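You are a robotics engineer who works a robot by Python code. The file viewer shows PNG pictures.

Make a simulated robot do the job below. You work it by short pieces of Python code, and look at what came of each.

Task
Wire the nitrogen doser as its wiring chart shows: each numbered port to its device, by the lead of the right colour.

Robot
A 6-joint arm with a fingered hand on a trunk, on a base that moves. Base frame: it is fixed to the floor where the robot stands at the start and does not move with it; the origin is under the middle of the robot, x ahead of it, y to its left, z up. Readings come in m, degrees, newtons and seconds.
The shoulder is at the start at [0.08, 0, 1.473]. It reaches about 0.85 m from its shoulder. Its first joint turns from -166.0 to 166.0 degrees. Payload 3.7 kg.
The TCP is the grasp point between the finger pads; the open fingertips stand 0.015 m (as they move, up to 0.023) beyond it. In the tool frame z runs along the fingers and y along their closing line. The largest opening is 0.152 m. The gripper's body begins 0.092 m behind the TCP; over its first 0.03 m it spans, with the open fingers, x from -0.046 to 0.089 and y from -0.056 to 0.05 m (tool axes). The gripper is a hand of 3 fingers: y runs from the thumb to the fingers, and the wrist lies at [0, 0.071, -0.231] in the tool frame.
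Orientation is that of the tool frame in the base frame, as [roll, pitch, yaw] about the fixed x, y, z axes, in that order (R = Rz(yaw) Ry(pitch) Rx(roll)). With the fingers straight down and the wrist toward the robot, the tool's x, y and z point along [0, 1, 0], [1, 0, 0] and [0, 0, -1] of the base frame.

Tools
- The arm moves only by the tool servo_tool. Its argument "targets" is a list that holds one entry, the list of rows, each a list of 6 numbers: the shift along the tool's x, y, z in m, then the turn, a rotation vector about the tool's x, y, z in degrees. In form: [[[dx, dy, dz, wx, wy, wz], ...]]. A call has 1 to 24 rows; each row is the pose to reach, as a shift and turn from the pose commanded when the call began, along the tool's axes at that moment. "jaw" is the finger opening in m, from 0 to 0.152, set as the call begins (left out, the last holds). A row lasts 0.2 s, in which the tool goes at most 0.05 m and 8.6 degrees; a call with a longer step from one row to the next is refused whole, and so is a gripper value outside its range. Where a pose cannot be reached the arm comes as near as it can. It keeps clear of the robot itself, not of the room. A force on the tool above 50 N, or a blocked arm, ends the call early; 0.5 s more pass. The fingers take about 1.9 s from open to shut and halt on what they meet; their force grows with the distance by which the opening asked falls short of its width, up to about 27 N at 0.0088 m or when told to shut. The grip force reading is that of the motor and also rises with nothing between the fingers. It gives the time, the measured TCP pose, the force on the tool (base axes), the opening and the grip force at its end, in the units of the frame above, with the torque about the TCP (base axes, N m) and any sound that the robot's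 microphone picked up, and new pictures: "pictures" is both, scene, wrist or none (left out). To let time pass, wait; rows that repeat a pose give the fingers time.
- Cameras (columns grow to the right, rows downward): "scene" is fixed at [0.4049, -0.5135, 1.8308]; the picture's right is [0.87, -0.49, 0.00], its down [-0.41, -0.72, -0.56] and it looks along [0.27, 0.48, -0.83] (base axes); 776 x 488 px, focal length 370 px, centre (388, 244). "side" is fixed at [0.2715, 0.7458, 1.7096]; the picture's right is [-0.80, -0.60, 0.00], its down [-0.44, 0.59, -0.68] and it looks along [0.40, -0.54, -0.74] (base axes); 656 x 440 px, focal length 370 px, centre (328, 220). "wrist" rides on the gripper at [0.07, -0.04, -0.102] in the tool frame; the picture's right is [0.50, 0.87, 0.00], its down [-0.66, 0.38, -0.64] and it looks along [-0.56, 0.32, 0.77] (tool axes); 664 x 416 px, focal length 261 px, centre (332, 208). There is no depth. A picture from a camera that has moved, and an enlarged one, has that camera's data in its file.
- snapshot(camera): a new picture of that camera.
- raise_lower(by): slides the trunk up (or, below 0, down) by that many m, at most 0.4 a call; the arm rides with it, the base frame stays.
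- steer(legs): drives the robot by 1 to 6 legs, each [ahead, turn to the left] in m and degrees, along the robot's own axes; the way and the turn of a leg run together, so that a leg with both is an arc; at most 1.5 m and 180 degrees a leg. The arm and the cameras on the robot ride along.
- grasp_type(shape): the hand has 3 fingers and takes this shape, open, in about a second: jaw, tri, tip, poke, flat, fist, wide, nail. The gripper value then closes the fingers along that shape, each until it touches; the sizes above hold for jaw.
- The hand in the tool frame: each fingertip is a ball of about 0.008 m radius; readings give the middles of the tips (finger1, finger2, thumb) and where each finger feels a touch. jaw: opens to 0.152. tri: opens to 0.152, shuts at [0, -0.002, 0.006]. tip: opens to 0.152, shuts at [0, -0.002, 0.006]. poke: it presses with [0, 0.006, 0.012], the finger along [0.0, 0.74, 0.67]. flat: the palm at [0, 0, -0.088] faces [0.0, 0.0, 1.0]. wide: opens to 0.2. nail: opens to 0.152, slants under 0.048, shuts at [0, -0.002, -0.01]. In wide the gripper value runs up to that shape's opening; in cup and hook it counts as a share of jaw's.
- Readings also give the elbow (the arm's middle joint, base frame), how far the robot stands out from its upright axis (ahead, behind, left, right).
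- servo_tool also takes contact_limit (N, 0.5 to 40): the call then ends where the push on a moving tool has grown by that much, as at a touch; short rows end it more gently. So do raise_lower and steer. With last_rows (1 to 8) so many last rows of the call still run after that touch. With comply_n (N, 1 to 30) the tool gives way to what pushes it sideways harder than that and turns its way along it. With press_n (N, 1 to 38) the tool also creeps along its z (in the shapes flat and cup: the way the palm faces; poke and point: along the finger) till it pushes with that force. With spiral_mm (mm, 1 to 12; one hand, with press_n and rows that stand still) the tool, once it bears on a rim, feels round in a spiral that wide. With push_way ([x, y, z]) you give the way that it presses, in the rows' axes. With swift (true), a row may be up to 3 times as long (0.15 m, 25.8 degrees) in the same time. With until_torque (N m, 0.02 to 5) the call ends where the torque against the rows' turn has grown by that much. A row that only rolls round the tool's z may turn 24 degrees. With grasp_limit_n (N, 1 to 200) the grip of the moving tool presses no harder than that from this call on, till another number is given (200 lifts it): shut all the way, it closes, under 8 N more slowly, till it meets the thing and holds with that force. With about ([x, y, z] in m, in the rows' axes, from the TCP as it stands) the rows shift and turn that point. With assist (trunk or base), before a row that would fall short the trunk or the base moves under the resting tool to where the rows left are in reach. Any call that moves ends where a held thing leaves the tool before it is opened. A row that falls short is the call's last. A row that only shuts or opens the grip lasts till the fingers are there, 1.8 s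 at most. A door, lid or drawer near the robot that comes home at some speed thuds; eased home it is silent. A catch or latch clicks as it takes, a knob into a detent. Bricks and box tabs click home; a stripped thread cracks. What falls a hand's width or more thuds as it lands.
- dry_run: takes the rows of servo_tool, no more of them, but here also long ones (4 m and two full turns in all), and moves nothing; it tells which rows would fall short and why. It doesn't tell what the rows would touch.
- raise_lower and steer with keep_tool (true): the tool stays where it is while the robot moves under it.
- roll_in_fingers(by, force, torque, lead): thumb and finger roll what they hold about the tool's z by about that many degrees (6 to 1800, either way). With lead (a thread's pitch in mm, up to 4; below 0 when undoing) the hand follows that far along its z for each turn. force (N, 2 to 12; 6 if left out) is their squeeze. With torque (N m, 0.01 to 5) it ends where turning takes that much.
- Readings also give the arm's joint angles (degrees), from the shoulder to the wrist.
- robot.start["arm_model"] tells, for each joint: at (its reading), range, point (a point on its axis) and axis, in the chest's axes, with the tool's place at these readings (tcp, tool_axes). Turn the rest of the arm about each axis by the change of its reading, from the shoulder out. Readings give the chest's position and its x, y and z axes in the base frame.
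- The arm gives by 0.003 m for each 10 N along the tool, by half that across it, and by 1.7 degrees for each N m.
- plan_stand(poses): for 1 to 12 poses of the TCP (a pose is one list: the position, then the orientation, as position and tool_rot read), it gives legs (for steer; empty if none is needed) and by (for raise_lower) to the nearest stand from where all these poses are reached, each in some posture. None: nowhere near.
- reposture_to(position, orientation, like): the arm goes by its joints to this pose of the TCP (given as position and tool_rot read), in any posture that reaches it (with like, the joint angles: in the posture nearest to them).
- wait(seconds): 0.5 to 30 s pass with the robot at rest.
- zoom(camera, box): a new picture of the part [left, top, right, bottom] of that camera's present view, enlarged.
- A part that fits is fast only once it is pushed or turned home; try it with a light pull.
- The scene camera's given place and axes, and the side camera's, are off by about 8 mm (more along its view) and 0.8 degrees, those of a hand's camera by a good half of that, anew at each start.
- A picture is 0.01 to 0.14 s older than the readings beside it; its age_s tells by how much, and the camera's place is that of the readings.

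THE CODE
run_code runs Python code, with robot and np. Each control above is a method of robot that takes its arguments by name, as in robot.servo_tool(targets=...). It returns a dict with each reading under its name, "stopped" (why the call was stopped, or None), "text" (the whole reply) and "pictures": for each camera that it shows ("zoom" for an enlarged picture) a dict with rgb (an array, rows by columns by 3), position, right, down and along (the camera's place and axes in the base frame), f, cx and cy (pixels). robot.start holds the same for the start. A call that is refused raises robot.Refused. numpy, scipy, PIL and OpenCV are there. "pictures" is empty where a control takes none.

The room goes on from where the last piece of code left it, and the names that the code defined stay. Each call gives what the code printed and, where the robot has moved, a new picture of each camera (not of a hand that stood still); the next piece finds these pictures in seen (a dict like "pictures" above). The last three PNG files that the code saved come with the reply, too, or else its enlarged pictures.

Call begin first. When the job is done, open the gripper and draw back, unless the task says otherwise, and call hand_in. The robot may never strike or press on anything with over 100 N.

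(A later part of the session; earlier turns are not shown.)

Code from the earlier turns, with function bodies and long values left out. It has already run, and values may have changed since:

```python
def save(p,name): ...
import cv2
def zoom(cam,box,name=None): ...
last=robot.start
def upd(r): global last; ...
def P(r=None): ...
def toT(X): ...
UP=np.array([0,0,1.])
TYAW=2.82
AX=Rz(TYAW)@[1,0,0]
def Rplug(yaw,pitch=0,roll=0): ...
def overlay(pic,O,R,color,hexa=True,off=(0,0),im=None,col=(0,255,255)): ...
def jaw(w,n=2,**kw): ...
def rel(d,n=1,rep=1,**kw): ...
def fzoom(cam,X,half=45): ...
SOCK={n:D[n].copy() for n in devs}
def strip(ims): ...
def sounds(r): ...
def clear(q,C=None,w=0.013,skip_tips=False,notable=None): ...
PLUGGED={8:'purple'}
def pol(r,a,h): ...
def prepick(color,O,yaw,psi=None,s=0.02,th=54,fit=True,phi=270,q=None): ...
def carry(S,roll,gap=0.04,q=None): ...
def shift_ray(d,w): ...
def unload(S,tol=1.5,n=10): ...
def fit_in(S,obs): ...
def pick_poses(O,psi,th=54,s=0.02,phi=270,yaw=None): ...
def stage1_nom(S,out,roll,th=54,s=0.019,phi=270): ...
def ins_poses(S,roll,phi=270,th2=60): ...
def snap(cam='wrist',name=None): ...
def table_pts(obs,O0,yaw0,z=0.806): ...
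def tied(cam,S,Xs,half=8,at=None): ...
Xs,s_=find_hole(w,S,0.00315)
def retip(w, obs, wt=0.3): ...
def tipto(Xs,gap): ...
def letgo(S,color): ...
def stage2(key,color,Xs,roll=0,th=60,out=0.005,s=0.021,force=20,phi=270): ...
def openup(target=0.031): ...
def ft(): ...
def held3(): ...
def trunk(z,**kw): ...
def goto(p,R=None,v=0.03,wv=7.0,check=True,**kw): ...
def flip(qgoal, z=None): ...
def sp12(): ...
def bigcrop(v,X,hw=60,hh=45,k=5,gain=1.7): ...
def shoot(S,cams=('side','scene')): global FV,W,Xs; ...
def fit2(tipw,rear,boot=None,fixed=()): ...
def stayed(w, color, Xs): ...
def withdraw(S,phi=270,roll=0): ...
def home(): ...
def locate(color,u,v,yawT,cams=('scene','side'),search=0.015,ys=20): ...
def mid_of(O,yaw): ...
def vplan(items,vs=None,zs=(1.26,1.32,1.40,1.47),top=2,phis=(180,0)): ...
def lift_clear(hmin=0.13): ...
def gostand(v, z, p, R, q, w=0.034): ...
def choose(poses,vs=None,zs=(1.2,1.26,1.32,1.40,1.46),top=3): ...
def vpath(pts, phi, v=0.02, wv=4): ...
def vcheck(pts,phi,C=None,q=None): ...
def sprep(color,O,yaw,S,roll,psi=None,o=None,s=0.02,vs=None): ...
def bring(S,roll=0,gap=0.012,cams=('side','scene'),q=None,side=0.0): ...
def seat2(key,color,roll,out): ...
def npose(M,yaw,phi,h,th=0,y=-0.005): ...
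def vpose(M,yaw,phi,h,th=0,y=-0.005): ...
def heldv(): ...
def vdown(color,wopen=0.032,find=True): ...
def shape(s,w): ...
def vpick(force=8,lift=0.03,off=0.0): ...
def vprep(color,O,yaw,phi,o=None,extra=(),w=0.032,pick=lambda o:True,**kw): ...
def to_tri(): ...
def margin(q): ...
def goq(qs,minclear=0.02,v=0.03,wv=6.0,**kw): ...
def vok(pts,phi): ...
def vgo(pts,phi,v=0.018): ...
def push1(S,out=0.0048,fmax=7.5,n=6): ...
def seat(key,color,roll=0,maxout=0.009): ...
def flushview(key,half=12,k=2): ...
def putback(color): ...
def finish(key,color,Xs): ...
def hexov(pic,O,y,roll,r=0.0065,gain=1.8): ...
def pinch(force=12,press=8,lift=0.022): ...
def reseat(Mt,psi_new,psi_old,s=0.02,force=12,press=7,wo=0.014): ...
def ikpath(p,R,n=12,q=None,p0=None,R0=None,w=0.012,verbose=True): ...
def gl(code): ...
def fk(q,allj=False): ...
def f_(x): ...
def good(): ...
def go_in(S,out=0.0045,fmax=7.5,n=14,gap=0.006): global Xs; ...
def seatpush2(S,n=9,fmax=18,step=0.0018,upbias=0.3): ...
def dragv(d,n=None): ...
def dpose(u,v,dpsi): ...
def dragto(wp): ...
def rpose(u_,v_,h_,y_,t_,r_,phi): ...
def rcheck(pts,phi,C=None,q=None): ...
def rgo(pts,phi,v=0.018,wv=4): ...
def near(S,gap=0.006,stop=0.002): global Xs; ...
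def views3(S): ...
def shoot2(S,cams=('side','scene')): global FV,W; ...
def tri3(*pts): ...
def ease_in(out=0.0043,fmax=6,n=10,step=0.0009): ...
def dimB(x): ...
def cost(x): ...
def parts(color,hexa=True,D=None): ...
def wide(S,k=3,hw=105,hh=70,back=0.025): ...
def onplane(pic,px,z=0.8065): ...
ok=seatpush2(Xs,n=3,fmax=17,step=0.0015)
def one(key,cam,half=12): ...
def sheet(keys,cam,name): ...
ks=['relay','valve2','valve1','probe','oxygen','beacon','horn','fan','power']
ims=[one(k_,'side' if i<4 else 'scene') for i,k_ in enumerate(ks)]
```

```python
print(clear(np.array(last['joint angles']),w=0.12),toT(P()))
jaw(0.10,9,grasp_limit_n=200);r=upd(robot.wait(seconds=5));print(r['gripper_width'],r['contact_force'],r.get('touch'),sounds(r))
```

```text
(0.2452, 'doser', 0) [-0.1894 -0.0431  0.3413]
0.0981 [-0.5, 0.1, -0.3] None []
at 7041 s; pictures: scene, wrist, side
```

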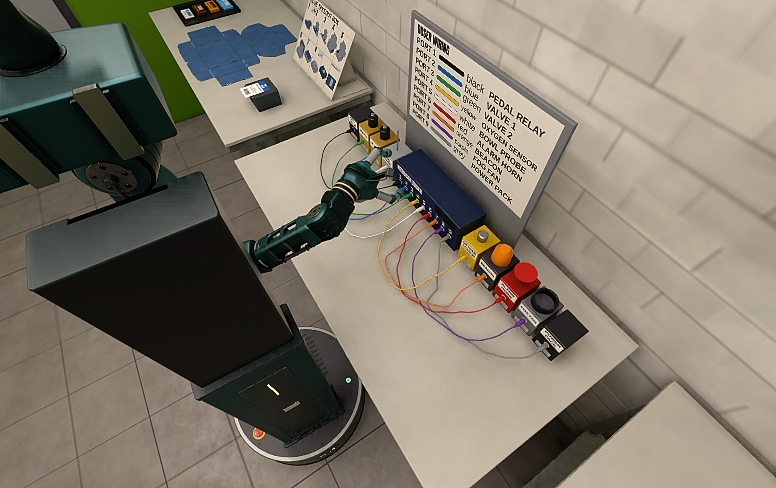

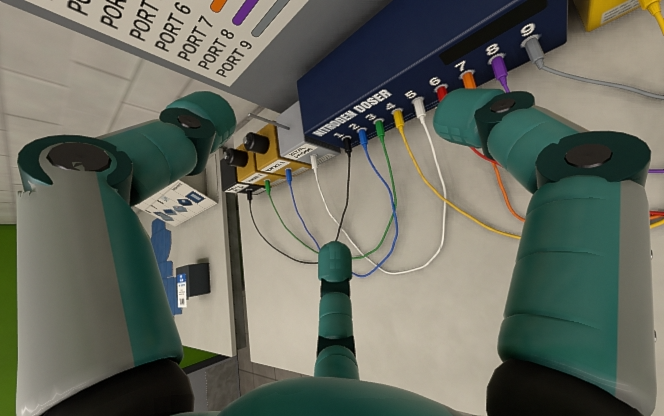

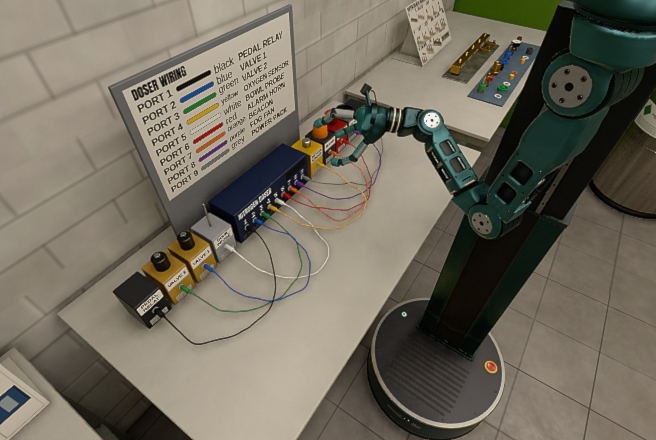

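Request:
hand_in()

```text
Handed in.
```

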